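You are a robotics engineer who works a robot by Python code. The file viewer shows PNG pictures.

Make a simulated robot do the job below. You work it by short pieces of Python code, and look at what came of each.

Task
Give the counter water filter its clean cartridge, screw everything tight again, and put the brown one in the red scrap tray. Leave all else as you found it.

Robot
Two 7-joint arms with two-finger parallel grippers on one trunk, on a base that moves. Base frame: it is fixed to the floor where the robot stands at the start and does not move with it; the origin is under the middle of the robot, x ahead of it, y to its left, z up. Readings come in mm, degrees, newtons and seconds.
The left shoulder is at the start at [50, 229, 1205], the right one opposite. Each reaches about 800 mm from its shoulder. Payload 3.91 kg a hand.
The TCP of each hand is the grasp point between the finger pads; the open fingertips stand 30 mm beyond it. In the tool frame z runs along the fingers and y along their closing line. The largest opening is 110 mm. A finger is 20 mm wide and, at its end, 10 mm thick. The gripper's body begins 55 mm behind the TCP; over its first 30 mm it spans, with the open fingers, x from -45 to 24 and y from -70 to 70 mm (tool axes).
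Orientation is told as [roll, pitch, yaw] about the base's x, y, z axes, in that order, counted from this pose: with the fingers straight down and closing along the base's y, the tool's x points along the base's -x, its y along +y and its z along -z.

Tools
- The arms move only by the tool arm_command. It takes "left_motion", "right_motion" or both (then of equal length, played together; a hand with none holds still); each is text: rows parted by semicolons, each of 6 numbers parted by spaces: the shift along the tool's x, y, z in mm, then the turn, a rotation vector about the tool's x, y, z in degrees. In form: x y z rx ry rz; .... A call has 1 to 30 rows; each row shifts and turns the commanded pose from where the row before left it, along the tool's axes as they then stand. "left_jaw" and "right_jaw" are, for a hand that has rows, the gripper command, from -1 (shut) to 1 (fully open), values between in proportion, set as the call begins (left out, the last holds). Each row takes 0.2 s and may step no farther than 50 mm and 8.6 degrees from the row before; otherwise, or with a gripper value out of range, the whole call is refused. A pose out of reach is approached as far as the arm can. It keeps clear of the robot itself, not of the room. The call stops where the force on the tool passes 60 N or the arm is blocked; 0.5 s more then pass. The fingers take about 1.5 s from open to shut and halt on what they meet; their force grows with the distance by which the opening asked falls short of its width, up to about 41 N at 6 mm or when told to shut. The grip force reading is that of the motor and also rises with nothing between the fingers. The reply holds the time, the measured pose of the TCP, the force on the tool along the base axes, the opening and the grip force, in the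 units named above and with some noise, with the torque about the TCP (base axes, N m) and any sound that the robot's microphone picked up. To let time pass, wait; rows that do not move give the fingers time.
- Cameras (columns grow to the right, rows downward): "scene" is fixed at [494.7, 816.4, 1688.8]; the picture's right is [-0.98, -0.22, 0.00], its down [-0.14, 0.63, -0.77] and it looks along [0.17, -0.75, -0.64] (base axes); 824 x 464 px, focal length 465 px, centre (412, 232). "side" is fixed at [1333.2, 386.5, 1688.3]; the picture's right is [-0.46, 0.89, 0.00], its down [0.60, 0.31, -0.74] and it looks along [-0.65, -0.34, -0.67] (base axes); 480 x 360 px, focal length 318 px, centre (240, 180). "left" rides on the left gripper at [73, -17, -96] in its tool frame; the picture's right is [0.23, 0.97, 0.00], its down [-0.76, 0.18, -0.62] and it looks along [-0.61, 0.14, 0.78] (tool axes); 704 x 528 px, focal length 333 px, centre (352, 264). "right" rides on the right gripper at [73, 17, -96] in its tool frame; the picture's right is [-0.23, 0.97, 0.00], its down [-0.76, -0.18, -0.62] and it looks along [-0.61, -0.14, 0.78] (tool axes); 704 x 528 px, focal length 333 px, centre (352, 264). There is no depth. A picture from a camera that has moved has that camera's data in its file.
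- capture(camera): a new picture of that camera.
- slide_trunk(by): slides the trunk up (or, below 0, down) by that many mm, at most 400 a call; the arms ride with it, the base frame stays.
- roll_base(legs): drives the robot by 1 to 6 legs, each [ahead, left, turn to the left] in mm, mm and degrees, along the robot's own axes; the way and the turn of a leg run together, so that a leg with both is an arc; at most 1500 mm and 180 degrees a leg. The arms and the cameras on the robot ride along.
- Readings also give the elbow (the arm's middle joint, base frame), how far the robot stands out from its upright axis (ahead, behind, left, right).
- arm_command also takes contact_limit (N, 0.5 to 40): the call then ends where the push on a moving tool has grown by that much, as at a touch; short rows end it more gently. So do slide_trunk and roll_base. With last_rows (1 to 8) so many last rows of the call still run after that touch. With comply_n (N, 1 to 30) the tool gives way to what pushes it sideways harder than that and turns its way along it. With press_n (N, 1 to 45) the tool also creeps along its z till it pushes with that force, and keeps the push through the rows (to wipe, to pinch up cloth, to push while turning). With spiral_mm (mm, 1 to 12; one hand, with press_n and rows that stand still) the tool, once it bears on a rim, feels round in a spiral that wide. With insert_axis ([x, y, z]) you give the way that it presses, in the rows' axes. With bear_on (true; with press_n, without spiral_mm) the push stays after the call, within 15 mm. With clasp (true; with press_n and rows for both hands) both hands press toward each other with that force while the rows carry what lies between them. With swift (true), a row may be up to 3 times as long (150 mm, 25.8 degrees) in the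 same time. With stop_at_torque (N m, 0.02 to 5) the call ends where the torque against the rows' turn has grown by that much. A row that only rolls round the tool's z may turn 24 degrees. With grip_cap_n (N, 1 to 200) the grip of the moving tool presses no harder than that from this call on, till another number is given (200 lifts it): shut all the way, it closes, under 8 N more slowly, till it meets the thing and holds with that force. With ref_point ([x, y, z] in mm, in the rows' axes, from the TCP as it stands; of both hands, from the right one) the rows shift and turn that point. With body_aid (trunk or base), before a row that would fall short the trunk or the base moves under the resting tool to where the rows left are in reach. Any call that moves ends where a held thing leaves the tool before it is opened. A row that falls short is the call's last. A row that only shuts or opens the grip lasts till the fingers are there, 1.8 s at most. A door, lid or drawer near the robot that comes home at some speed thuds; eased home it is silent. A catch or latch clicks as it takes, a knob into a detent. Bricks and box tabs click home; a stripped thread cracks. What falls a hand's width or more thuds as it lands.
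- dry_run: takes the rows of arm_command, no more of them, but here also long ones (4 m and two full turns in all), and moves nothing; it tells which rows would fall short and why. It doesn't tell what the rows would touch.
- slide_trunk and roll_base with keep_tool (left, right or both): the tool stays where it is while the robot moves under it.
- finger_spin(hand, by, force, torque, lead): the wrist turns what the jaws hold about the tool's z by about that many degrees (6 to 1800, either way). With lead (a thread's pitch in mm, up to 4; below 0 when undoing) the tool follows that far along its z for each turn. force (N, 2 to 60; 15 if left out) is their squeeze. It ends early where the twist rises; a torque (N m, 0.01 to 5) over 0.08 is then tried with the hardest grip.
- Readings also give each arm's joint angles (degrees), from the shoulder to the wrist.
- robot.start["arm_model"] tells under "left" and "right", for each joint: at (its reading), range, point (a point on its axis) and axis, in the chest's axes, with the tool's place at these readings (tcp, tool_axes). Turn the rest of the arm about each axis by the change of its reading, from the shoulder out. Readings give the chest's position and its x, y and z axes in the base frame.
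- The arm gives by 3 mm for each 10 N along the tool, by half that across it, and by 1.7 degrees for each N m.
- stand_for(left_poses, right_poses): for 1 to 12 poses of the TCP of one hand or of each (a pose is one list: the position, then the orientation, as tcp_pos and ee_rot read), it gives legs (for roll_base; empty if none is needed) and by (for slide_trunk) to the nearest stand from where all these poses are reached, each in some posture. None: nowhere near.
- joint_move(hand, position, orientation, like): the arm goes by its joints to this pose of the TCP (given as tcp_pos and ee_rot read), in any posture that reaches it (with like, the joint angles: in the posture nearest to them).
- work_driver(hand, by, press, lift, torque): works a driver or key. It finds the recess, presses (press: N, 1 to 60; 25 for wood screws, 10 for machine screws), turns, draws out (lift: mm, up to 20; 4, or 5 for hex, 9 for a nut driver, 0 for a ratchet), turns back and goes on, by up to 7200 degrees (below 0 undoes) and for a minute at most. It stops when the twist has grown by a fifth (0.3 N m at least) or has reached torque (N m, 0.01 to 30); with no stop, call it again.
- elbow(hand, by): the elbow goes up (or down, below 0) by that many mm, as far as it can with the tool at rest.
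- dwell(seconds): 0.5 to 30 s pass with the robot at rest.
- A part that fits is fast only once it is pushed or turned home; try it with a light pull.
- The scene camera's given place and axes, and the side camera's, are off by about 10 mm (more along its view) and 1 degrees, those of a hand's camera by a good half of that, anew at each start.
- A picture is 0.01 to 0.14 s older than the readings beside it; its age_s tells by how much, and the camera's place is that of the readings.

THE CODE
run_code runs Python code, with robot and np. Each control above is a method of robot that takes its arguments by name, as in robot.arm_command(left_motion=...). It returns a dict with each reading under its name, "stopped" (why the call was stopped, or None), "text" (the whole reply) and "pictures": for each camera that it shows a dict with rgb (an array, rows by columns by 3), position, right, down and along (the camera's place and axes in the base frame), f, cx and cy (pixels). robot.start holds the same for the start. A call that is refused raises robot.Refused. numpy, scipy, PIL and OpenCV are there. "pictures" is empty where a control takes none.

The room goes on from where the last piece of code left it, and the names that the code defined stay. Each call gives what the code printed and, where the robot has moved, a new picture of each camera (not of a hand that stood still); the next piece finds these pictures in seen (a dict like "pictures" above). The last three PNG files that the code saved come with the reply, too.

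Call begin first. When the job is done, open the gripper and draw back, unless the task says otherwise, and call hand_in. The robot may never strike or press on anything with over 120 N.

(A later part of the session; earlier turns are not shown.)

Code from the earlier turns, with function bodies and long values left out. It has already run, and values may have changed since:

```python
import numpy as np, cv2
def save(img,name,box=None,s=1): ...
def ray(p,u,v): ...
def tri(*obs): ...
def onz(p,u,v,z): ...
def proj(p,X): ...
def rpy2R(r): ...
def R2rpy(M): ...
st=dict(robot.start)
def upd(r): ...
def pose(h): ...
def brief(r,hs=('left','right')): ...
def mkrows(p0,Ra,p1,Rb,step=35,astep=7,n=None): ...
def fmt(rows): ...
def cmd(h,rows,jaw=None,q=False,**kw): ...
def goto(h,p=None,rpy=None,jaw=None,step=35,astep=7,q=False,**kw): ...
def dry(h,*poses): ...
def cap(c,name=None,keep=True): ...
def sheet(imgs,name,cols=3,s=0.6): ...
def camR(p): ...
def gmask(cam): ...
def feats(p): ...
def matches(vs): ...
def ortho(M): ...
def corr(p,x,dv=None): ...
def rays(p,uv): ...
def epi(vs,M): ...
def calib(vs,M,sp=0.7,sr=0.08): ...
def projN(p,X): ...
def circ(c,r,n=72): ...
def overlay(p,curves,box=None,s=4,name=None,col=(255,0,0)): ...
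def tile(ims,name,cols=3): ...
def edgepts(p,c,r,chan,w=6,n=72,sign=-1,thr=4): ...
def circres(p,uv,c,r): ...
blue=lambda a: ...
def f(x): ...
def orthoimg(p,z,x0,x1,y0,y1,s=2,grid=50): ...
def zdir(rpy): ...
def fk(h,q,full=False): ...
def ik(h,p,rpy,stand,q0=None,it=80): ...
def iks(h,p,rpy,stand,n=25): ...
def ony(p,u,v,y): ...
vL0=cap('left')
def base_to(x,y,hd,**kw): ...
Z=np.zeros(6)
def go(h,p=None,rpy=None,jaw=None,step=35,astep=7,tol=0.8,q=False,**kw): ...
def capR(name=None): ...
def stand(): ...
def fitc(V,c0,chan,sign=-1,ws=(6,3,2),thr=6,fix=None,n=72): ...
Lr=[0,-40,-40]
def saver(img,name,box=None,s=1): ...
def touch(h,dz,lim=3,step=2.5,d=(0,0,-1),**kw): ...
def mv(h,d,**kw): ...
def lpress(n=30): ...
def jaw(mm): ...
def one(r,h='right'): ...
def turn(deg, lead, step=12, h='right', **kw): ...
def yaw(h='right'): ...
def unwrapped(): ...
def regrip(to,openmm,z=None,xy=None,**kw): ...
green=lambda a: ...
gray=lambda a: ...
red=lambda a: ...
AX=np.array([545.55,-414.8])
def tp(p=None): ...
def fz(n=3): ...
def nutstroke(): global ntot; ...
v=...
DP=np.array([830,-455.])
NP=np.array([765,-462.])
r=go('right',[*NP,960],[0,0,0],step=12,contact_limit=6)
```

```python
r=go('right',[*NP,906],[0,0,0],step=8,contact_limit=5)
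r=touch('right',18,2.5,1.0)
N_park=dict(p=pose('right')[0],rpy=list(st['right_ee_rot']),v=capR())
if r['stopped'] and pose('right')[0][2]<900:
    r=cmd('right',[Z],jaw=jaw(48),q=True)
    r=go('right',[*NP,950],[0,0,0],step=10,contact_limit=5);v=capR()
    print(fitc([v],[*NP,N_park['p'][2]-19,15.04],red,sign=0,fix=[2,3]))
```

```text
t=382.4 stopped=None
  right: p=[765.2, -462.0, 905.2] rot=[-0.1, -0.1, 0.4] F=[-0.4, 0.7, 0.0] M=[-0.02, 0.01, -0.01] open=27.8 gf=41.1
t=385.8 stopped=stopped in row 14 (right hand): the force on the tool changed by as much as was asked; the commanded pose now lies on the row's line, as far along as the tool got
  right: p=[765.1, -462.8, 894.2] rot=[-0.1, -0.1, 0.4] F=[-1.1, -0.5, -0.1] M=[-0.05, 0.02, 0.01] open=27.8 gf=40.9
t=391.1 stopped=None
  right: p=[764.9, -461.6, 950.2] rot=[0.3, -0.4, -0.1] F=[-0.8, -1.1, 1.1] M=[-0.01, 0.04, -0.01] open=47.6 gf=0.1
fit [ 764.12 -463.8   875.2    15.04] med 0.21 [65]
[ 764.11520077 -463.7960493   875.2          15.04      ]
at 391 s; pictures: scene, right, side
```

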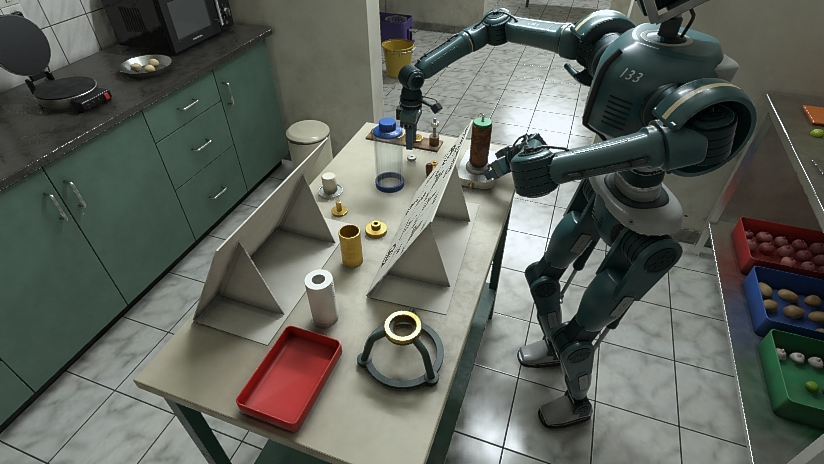

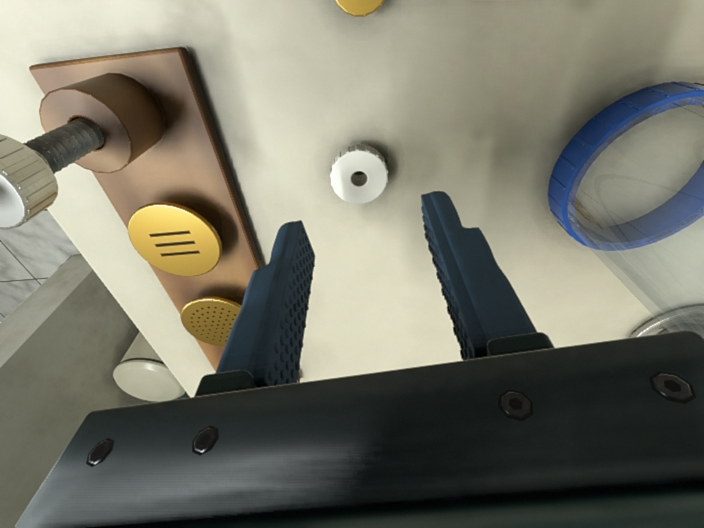

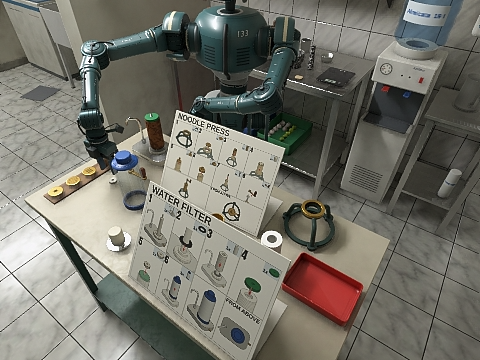

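```python
r=go('right',[*NP,1080],[0,0,0],step=15)
r=go('right',[680,-450,1130],[0,0,0],step=25)
r=go('right',[490,-418,1110],[0,0,10],jaw=jaw(70),step=25);va=capR()
r=go('right',[*AX,1105],[0,0,10],jaw=jaw(26));vb=capR()
r=go('right',[*AX,1085],[0,0,10],step=5,contact_limit=4)
r=touch('right',12,3,1.0);DT=pose('right')[0][2]-30;print('disc top',DT,tp()[0])
r=mv('right',[0,0,8])
overlay(va,[circ([*AX,1049.3],25.9),circ([*AX,1041.3],25.9),circ([*AX,1041.3],27.5)],s=8,name='a.png');
```

```text
t=394.9 stopped=None
  right: p=[764.5, -463.2, 1079.4] rot=[-0.1, -0.2, 0.2] F=[-0.2, -0.1, 0.4] M=[-0.04, 0.0, -0.02] open=47.6 gf=0.0
t=397.6 stopped=None
  right: p=[679.7, -449.6, 1129.5] rot=[0.2, 0.1, 0.1] F=[0.2, 0.4, 0.8] M=[0.03, 0.01, -0.03] open=47.6 gf=0.1
t=400.8 stopped=None
  right: p=[491.1, -418.1, 1110.2] rot=[0.0, 0.1, 9.9] F=[0.9, 0.5, -0.4] M=[-0.02, -0.01, 0.03] open=70.0 gf=0.0
t=401.8 stopped=None
  right: p=[545.7, -415.3, 1105.5] rot=[0.1, -0.2, 10.0] F=[-0.3, -0.5, -1.0] M=[-0.03, 0.01, 0.01] open=26.2 gf=0.1
t=405.0 stopped=None
  right: p=[546.8, -414.8, 1084.3] rot=[0.0, 0.2, 10.0] F=[0.4, -0.4, -0.2] M=[-0.01, 0.0, 0.0] open=26.2 gf=0.0
t=407.4 stopped=stopped in row 10 (right hand): the force on the tool changed by as much as was asked; the commanded pose now lies on the row's line, as far along as the tool got
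  right: p=[545.1, -413.5, 1078.1] rot=[0.0, 0.2, 10.0] F=[0.2, 0.5, -0.5] M=[0.0, -0.03, -0.03] open=26.2 gf=0.0
disc top 1048.1 [ 545.69005116 -413.0722978  1077.35338282]
t=408.0 stopped=None
  right: p=[545.5, -414.8, 1085.9] rot=[0.0, 0.3, 10.0] F=[-0.7, -0.2, 0.2] M=[-0.04, -0.03, 0.04] open=26.2 gf=0.1
at 408 s; pictures: scene, right, side, a.png
```

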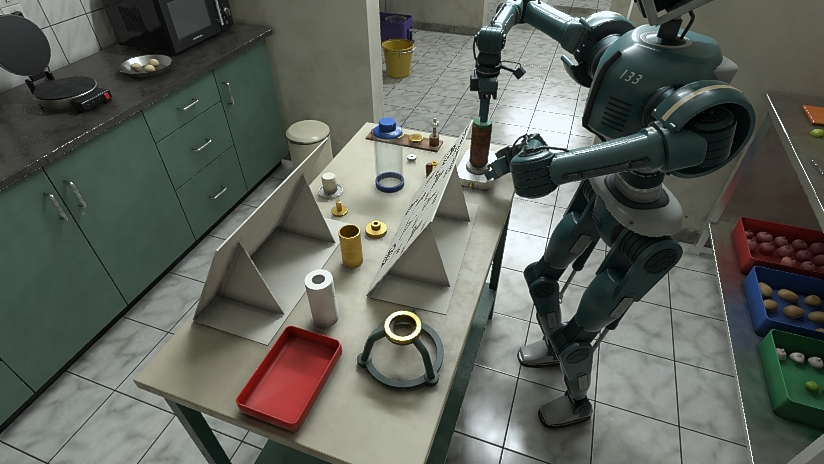

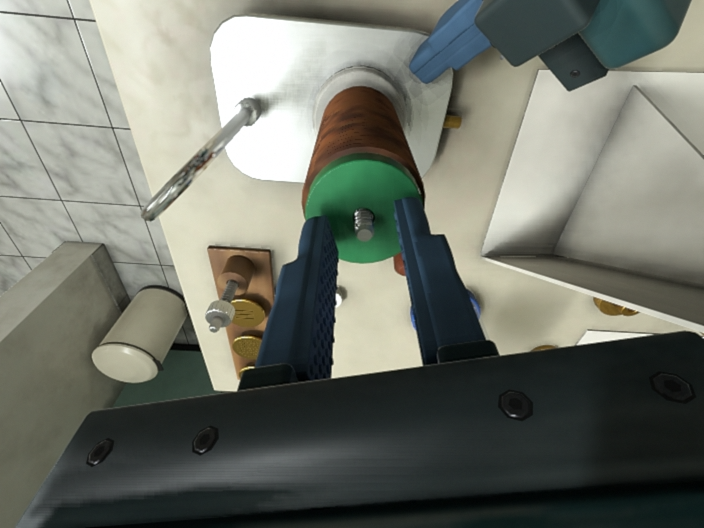

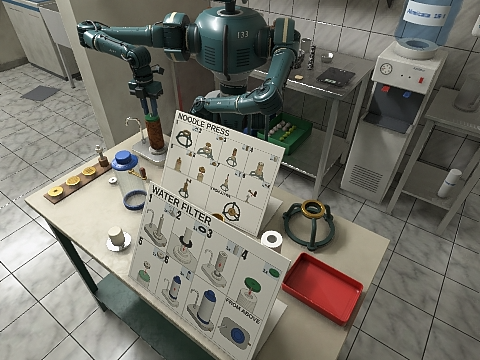

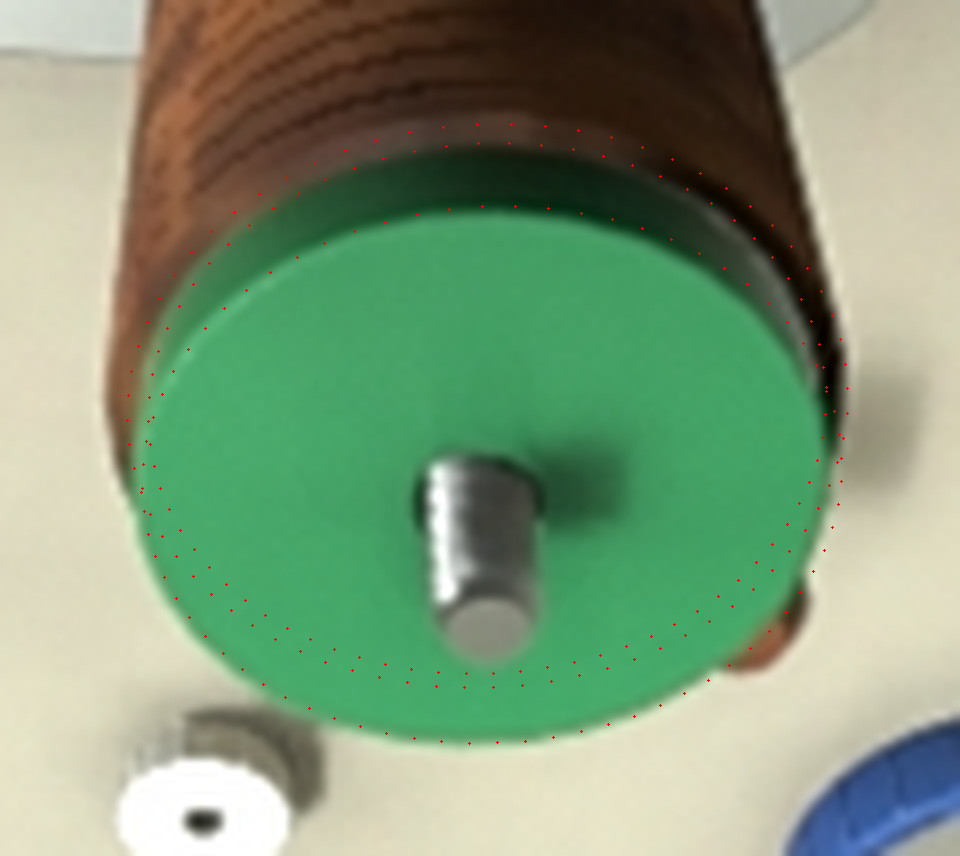

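```python
r=cmd('right',[Z],jaw=jaw(68),q=True)
r=go('right',[*AX,1071.8],[0,0,0],step=4,tol=0.5,contact_limit=4);print(tp()[0])
r=cmd('right',[Z],jaw=-1,q=True,grip_cap_n=22);r=cmd('right',[Z]*3,q=True);one(r);print(r['right_grip_force'])
D_on=dict(p=pose('right')[0],v=capR(),rpy=list(st['right_ee_rot']),tp=tp()[0]);print(D_on['tp'])
if 47<r['right_opening']<53:
    r=touch('right',8,4,1.0,d=(0,0,1));v=capR();save(v['rgb'],'a.png',(270,130,460,320),5)
```

```text
t=410.4 stopped=None
  right: p=[545.4, -414.6, 1071.9] rot=[0.0, -0.1, 0.2] F=[-0.4, -0.6, -0.1] M=[-0.03, 0.0, -0.03] open=68.3 gf=0.2
[ 546.13312844 -414.99585065 1070.45551982]
p=[545.8, -414.6, 1072.1] rot=[0.0, -0.1, 0.2] F=[0.1, -0.7, 0.5] M=[-0.02, 0.02, 0.02] o=50.6 LF=[-1.4, 4.7, 31.0]   []
18.5
[ 546.30181373 -415.42110886 1070.99409219]
t=414.4 stopped=None
  right: p=[547.1, -415.7, 1080.1] rot=[0.0, -0.1, 0.2] F=[0.0, 0.9, -0.1] M=[0.0, 0.01, -0.01] open=50.6 gf=19.5
at 414 s; pictures: scene, right, side, a.png
```

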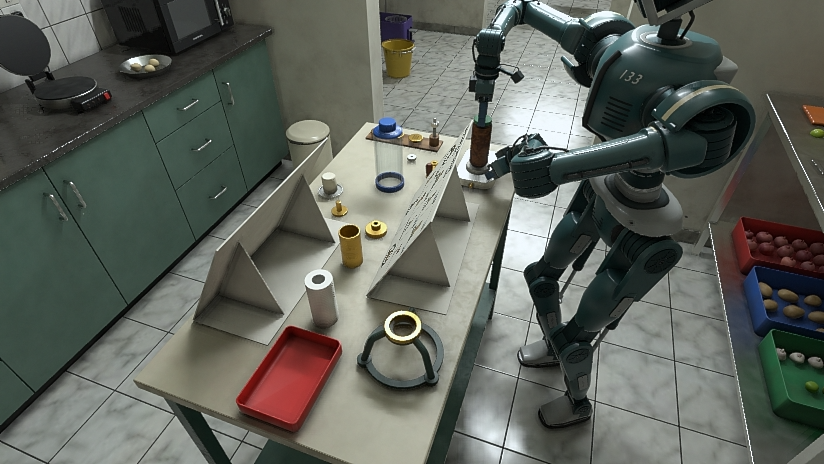

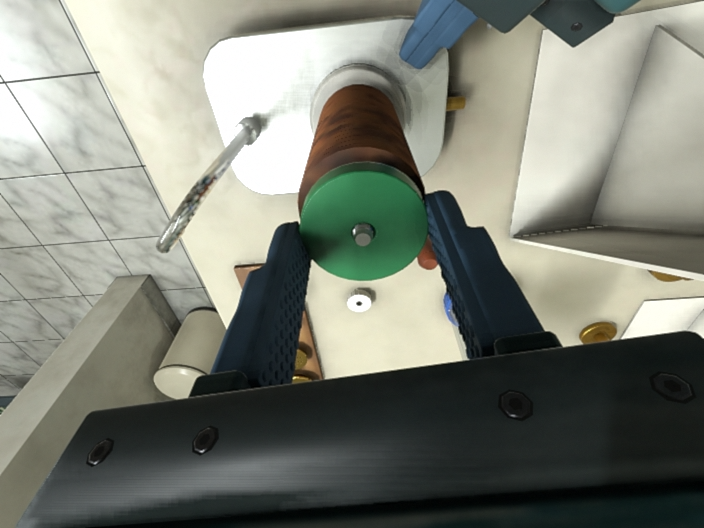

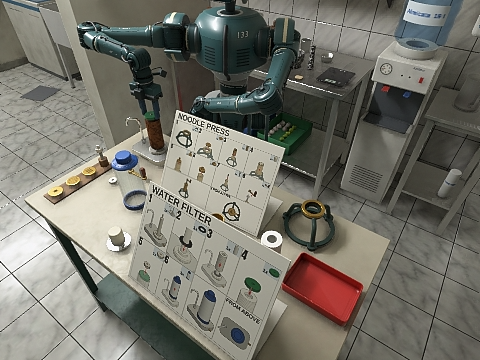

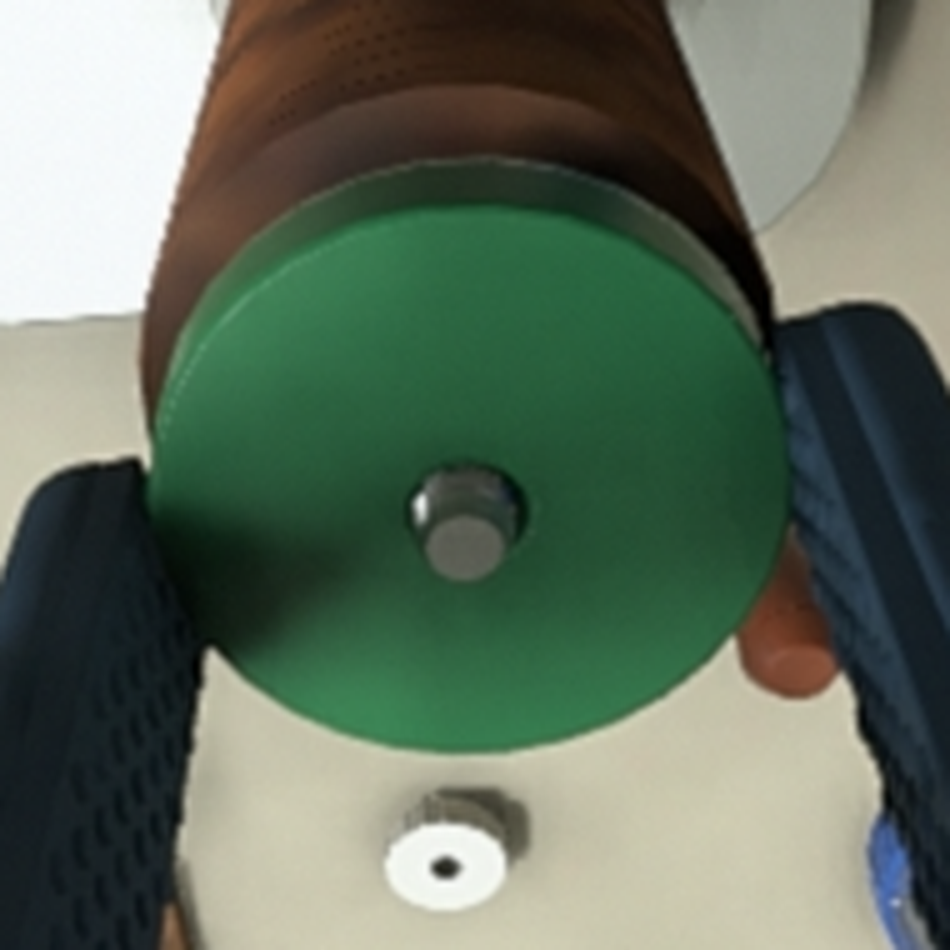

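```python
r=touch('right',25,4,1.5,d=(0,0,1))
r=go('right',[*AX,1135],[0,0,0],step=10);v=capR('a.png');D_held=v
DP=np.array([825,-452.])
r=go('right',[690,-455,1135],[0,0,0],step=25)
r=go('right',[*DP,1060],[0,0,0],step=20)
r=go('right',[*DP,920],[0,0,0],step=10,contact_limit=5)
print(r['right_joint angles'])
```

```text
t=418.1 stopped=None
  right: p=[547.2, -414.3, 1105.7] rot=[0.0, -0.2, 0.2] F=[-0.4, 0.9, 0.4] M=[0.01, 0.04, -0.05] open=50.6 gf=19.3
t=419.2 stopped=None
  right: p=[545.9, -414.5, 1135.0] rot=[-0.1, 0.2, 0.2] F=[-0.1, 0.7, -0.1] M=[-0.04, 0.0, -0.02] open=50.6 gf=19.2
t=420.9 stopped=None
  right: p=[689.6, -455.1, 1134.9] rot=[0.1, 0.1, -0.2] F=[-0.2, -0.2, -0.3] M=[0.01, -0.04, -0.05] open=50.6 gf=19.7
t=424.6 stopped=None
  right: p=[825.1, -450.1, 1058.5] rot=[-0.1, -0.2, 0.3] F=[-0.2, 0.4, 0.0] M=[-0.02, -0.01, 0.0] open=50.6 gf=19.0
t=433.2 stopped=None
  right: p=[825.1, -452.3, 919.2] rot=[0.1, 0.1, -0.1] F=[-0.3, 0.3, 0.2] M=[-0.03, 0.0, -0.01] open=50.6 gf=20.0
[79.2, 41.4, -101.0, 50.6, 95.6, -70.9, 29.0]
at 433 s; pictures: scene, right, side, a.png
```

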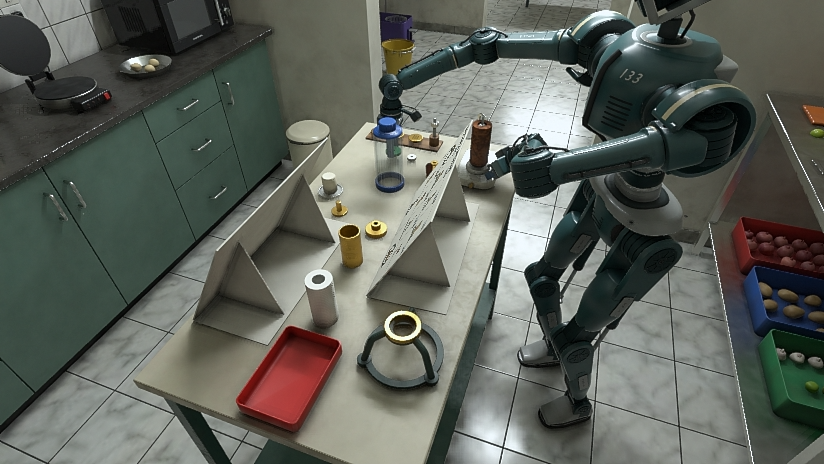

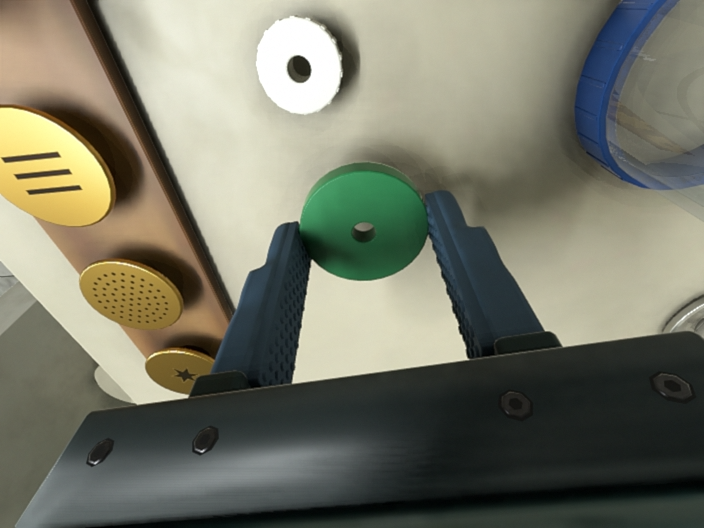

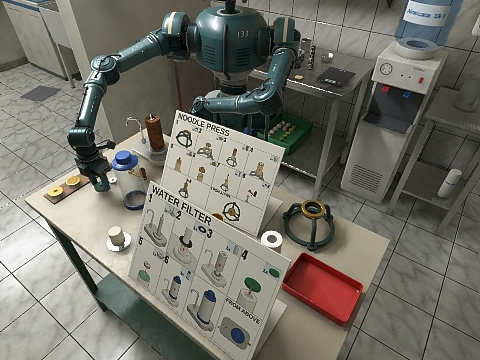

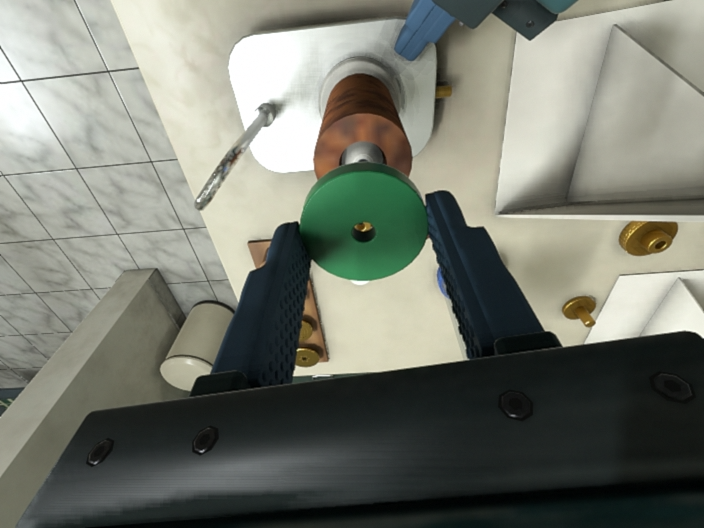

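```python
r=go('right',[*DP,902],[0,0,0],step=5,contact_limit=4)
r=touch('right',16,2.5,1.0)
D_park=dict(p=pose('right')[0],rpy=list(st['right_ee_rot']),v=capR(),tp=tp()[0]);print(D_park['tp'])
if r['stopped'] and pose('right')[0][2]<897:
    r=cmd('right',[Z],jaw=jaw(68),q=True)
    r=go('right',[*DP,950],[0,0,0],step=10,contact_limit=5);v=capR('a.png')
    r=go('right',[*DP,1090],[0,0,0],step=15)
    r=go('right',[690,-450,1135],[0,0,0],step=25)
    r=go('right',[*AX,1115],[0,0,0],jaw=jaw(80),step=25)
    v=capR();save(v['rgb'],'b.png',(270,80,460,270),5)
```

```text
t=436.4 stopped=None
  right: p=[823.1, -451.3, 902.5] rot=[0.1, 0.4, -0.2] F=[0.5, 0.6, 0.5] M=[0.01, -0.01, 0.03] open=50.6 gf=19.1
t=439.6 stopped=stopped in row 13 (right hand): the force on the tool changed by as much as was asked; the commanded pose now lies on the row's line, as far along as the tool got
  right: p=[824.6, -452.1, 893.4] rot=[0.1, 0.4, -0.2] F=[-1.3, -1.0, -1.0] M=[0.0, -0.02, 0.01] open=50.6 gf=19.1
[ 824.52701995 -452.26643248  892.11931725]
t=444.5 stopped=None
  right: p=[824.7, -453.4, 949.9] rot=[0.0, 0.0, 0.0] F=[-0.5, -0.7, -0.4] M=[0.0, 0.02, 0.02] open=67.9 gf=0.1
t=448.5 stopped=None
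  right: p=[824.7, -452.3, 1091.2] rot=[0.0, 0.0, 0.0] F=[0.6, 0.0, -0.5] M=[-0.02, 0.01, 0.0] open=67.9 gf=0.0
t=451.6 stopped=None
  right: p=[689.9, -450.2, 1135.3] rot=[0.0, 0.0, 0.0] F=[-0.6, 0.3, 0.4] M=[0.03, -0.05, 0.0] open=67.9 gf=0.0
t=455.9 stopped=None
  right: p=[546.3, -415.7, 1114.9] rot=[0.0, 0.1, 0.2] F=[0.2, 0.8, -0.5] M=[-0.04, 0.0, 0.01] open=79.9 gf=0.1
at 456 s; pictures: scene, right, side, a.png, b.png
```

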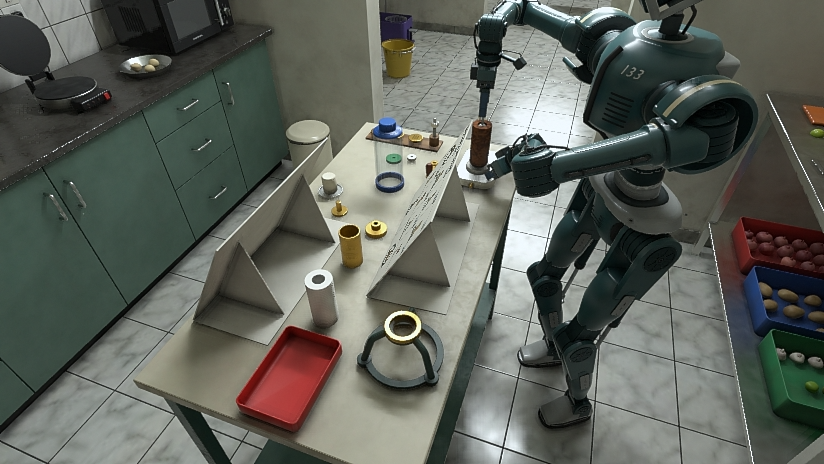

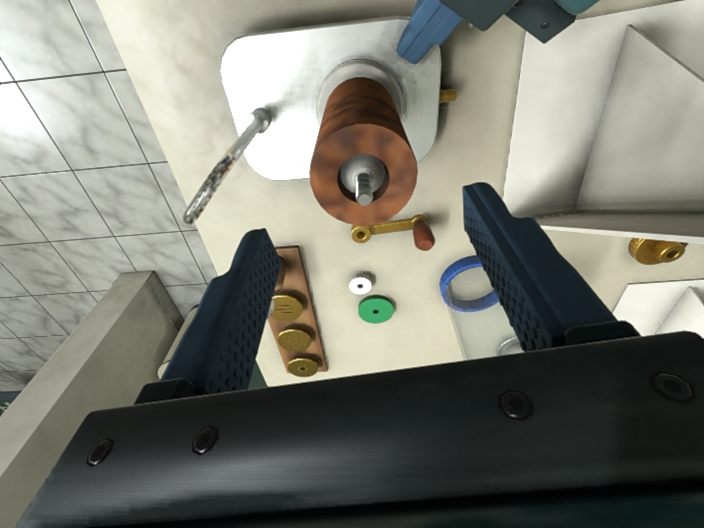

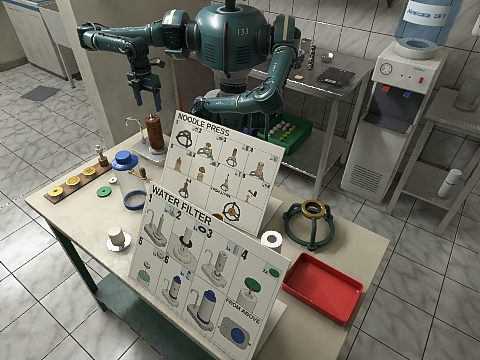

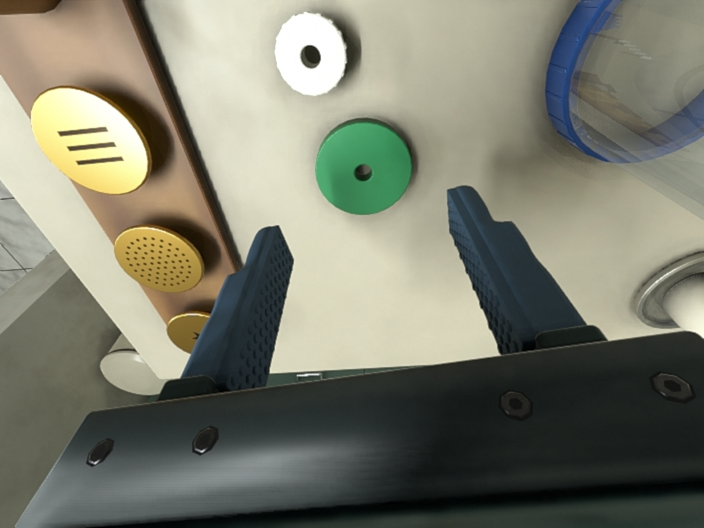

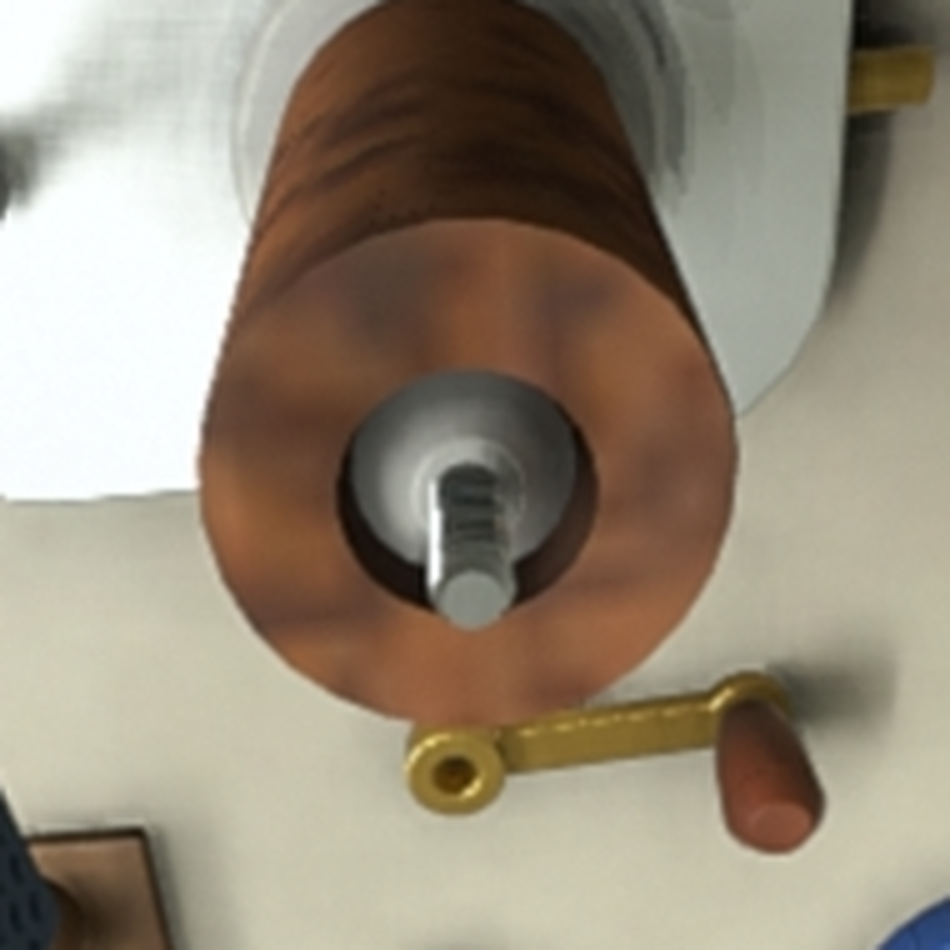

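```python
cart=fitc([v],[*AX,1041.3,28.5],lambda a:a[...,0]-a[...,2],fix=[2],ws=(3,2));fitc([v],[*AX,1041.3,14],lambda a:a[...,0]-a[...,2],sign=1,fix=[2],ws=(3,2))
r=cmd('right',[Z],jaw=jaw(74),q=True)
r=go('right',[*AX,1040],[0,0,0],step=6,tol=0.6,contact_limit=4)
r=cmd('right',[Z],jaw=-1,q=True,grip_cap_n=25);r=cmd('right',[Z]*3,q=True);one(r);print(r['right_grip_force'])
C_on=dict(p=pose('right')[0],v=capR(),tp=tp()[0]);print(C_on['tp'])
l0=cap('left')
r=touch('right',20,8,1.5,d=(0,0,1))
l1=cap('left')
tile([saver(l['rgb'],None,(170,190,400,350),4) for l in(l0,l1)],'a.png',1)
```

```text
fit [ 545.92 -416.5  1041.3    28.05] med 0.1 [52]
fit [ 546.23 -416.53 1041.3    13.72] med 0.06 [69]
t=461.4 stopped=None
  right: p=[545.4, -414.9, 1039.9] rot=[-0.3, 0.1, 0.2] F=[0.6, -0.4, 0.8] M=[0.03, 0.0, 0.01] open=74.0 gf=0.0
p=[545.0, -415.4, 1039.8] rot=[-0.1, 0.4, 0.2] F=[0.6, 0.2, -0.2] M=[0.03, -0.03, 0.0] o=57.3 LF=[-2.1, 4.1, 30.9]   []
23.9
[ 544.80886934 -414.6202792  1039.07491423]
t=466.5 stopped=None
  right: p=[544.0, -415.5, 1059.6] rot=[-0.1, 0.4, 0.2] F=[0.5, -0.7, -0.8] M=[-0.03, 0.0, 0.01] open=57.3 gf=24.0
at 467 s; pictures: scene, right, side, a.png
```

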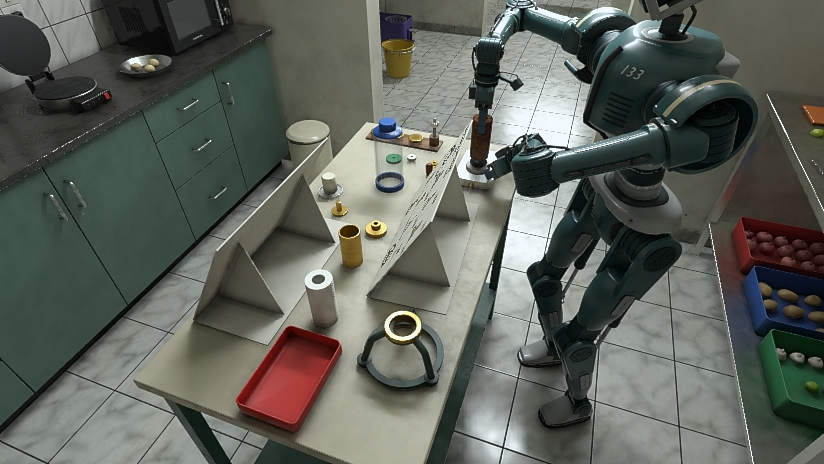

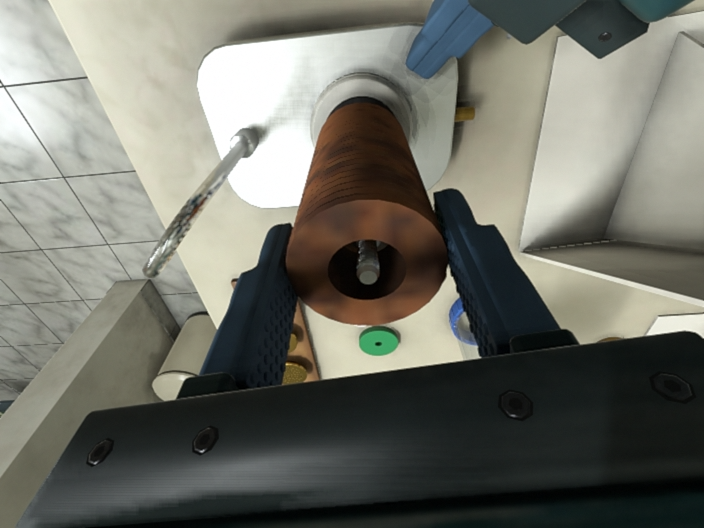

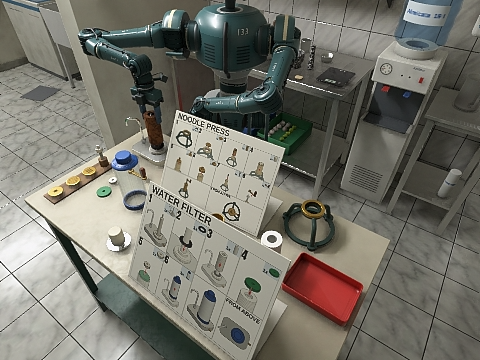

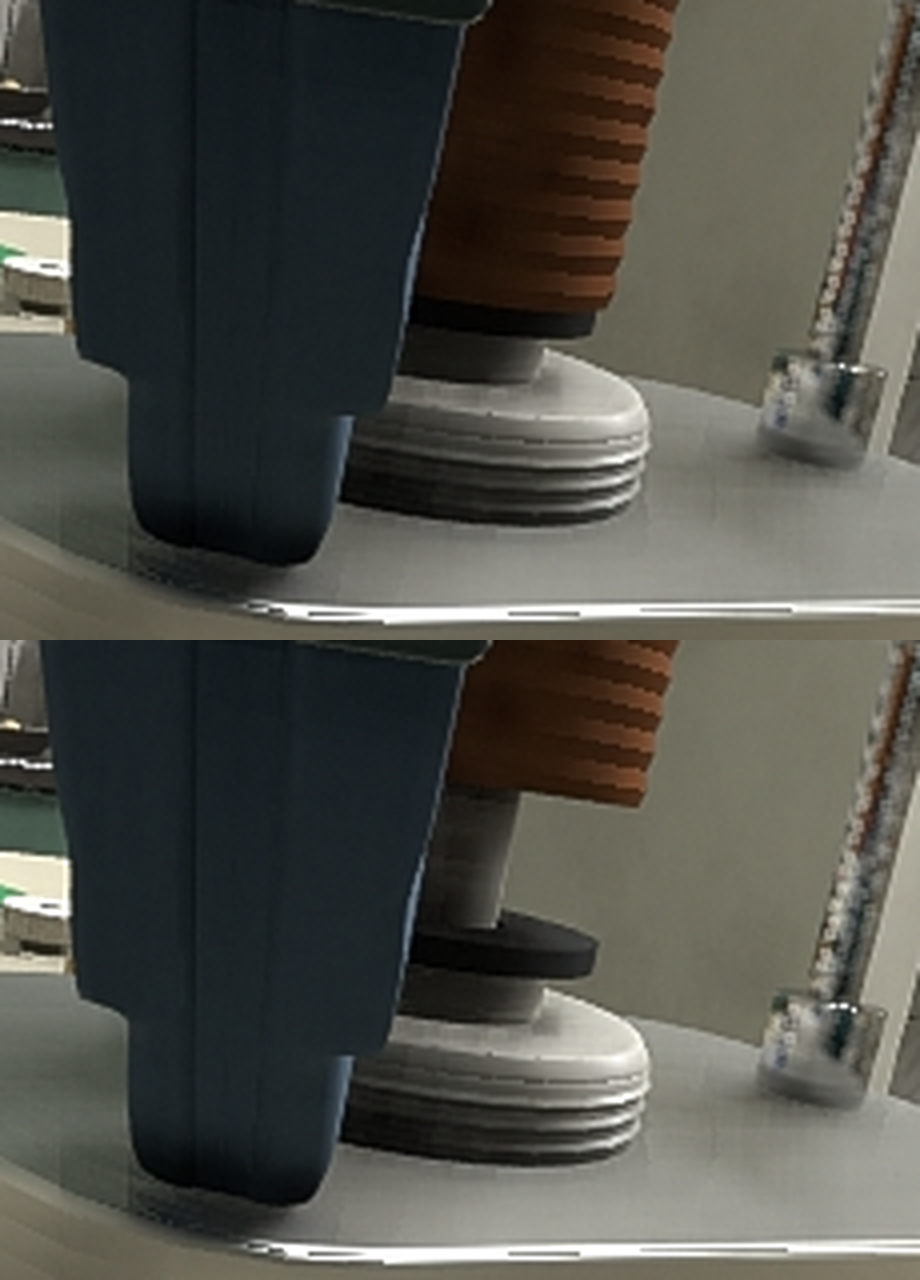

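```python
r=go('right',[*AX,1215],[0,0,0],step=8,contact_limit=6)
if not r['stopped']:
    r=go('right',[*AX,1300],[0,0,0],step=20)
    v=capR('a.png')
    r=mv('left',[0,0,14],step=5);print(r['text'])
```

```text
t=474.9 stopped=None
  right: p=[547.4, -414.9, 1215.4] rot=[-0.2, -0.1, -0.1] F=[0.3, 0.3, -0.1] M=[-0.02, -0.04, -0.03] open=57.3 gf=23.8
t=477.9 stopped=None
  right: p=[546.4, -413.9, 1301.0] rot=[-0.3, 0.2, 0.0] F=[0.6, -0.4, -1.5] M=[0.02, 0.04, -0.01] open=57.3 gf=23.5
t=478.9 stopped=None
  left: p=[496.7, -354.2, 917.8] rot=[0.0, -39.7, -40.1] F=[-1.7, -0.9, 3.5] M=[-0.07, 0.01, -0.06] open=0.3 gf=30.3
time_s: 478.9
left_tcp_pos: [496.7, -354.2, 917.8]
left_ee_rot: [0.0, -39.7, -40.1]
left_wrist_force: [-1.7, -0.9, 3.5]
left_moment: [-0.07, 0.01, -0.06]
left_opening: 0.3
left_grip_force: 30.3
left_joint angles: [74.5, -6.1, -115.4, 102.9, 27.7, -54.2, 75.5]
left_elbow: [415.4, 8.6, 1167.0]
right_tcp_pos: [547.5, -413.8, 1300.2]
right_ee_rot: [-0.3, 0.3, 0.0]
right_wrist_force: [0.8, -0.4, -1.5]
right_moment: [0.0, -0.03, 0.02]
right_opening: 57.3
right_grip_force: 24.3
right_joint angles: [129.4, 61.3, -88.9, 114.6, 124.2, -113.4, 80.6]
right_elbow: [487.8, -677.1, 1358.5]
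left joints allow a turn about the tool's z of: [280.0, -150.0]
trunk travel left (down, up): [-476.0, 27.0]
robot x, y, heading: [152.3, -277.2, 19.8]
stands out: [408.0, 295.0, 295.0, 553.0]
chest position: [152.7, -278.2, 1256.0]
chest axes: [[0.9407, 0.3394, 0.0003], [-0.3394, 0.9407, -0.0001], [-0.0003, 0.0, 1.0]]
stops so far: 1
at 479 s; pictures: scene, right, side, a.png
```

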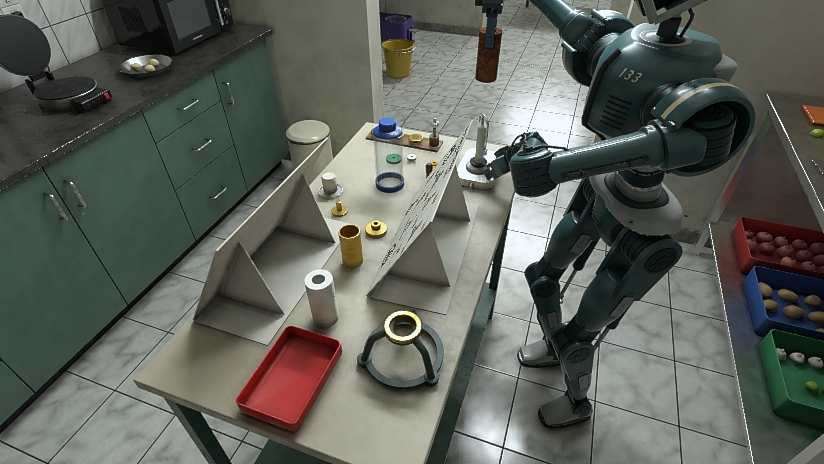

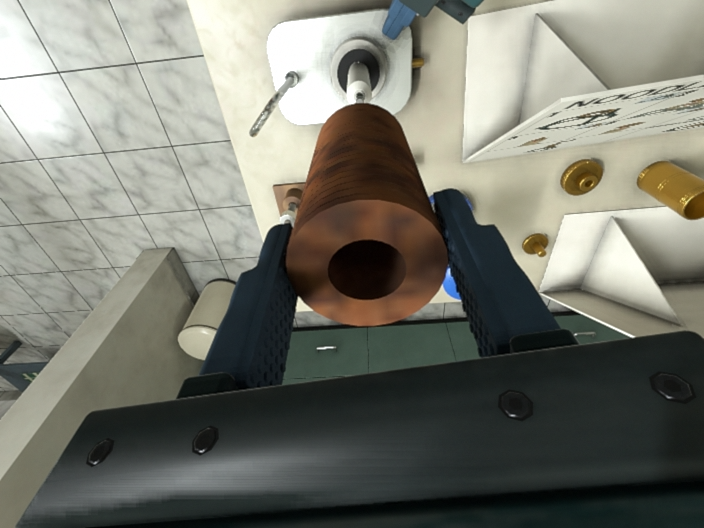

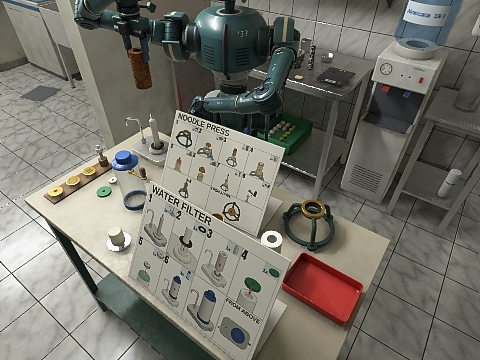

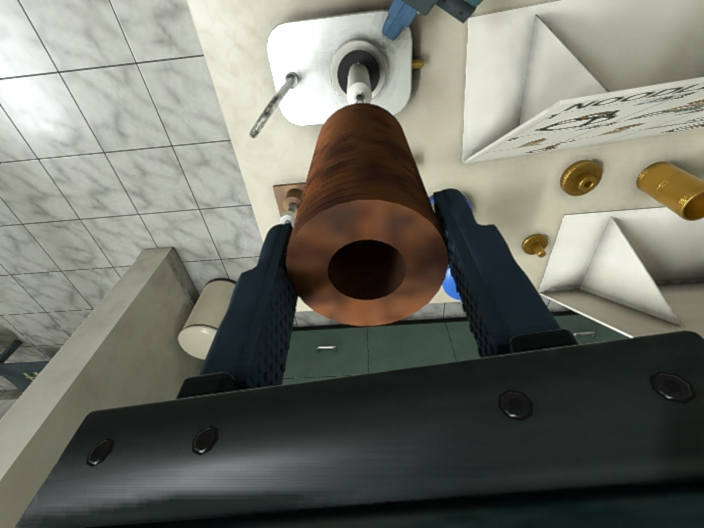

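```python
r=mv('left',[0,0,20],step=7)
r=go('left',[440,-270,1010],Lr,step=15,tol=3);va=cap('left')
saver(va['rgb'],'a.png',(140,70,400,380),4)
r=go('left',[420,-120,1150],[0,-20,-25],step=25,tol=3)
r=go('left',[430,0,1280],[0,0,0],step=25,jaw=1,tol=3);print(r['left_joint angles'])
r=go('left',[400,50,1280],[0,-15,55],step=25,tol=3);print(r['left_joint angles']);vb=cap('left')
tile([orthoimg(vb,0,-500,1500,0,1800,0.45,200),orthoimg(vL0,0,-500,1500,0,1800,0.45,200)],'b.png',2)
```

```text
t=479.8 stopped=None
  left: p=[496.0, -353.4, 936.5] rot=[0.2, -39.7, -40.1] F=[-0.2, -1.2, 0.0] M=[0.03, 0.0, 0.03] open=0.3 gf=30.7
t=482.2 stopped=None
  left: p=[441.6, -270.0, 1008.9] rot=[-0.3, -40.1, -40.0] F=[0.0, -0.3, -0.7] M=[-0.02, -0.01, -0.01] open=0.3 gf=31.0
t=485.9 stopped=None
  left: p=[418.8, -119.4, 1149.6] rot=[0.1, -19.8, -25.1] F=[-0.5, -0.7, 0.1] M=[0.0, 0.01, 0.0] open=0.3 gf=30.1
t=488.1 stopped=None
  left: p=[428.2, -0.3, 1280.1] rot=[0.1, 0.0, 0.1] F=[-0.4, -1.1, 0.7] M=[0.01, 0.0, -0.01] open=110.2 gf=0.1
[126.0, 43.8, -87.8, 108.6, 124.3, -106.3, 50.6]
t=490.7 stopped=None
  left: p=[401.7, 50.6, 1279.5] rot=[0.0, -15.0, 55.1] F=[0.3, -0.3, 0.6] M=[0.01, -0.02, 0.01] open=110.2 gf=0.0
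[137.3, 52.4, -96.5, 119.1, 115.6, -106.2, 101.2]
at 491 s; pictures: scene, left, side, a.png, b.png
```

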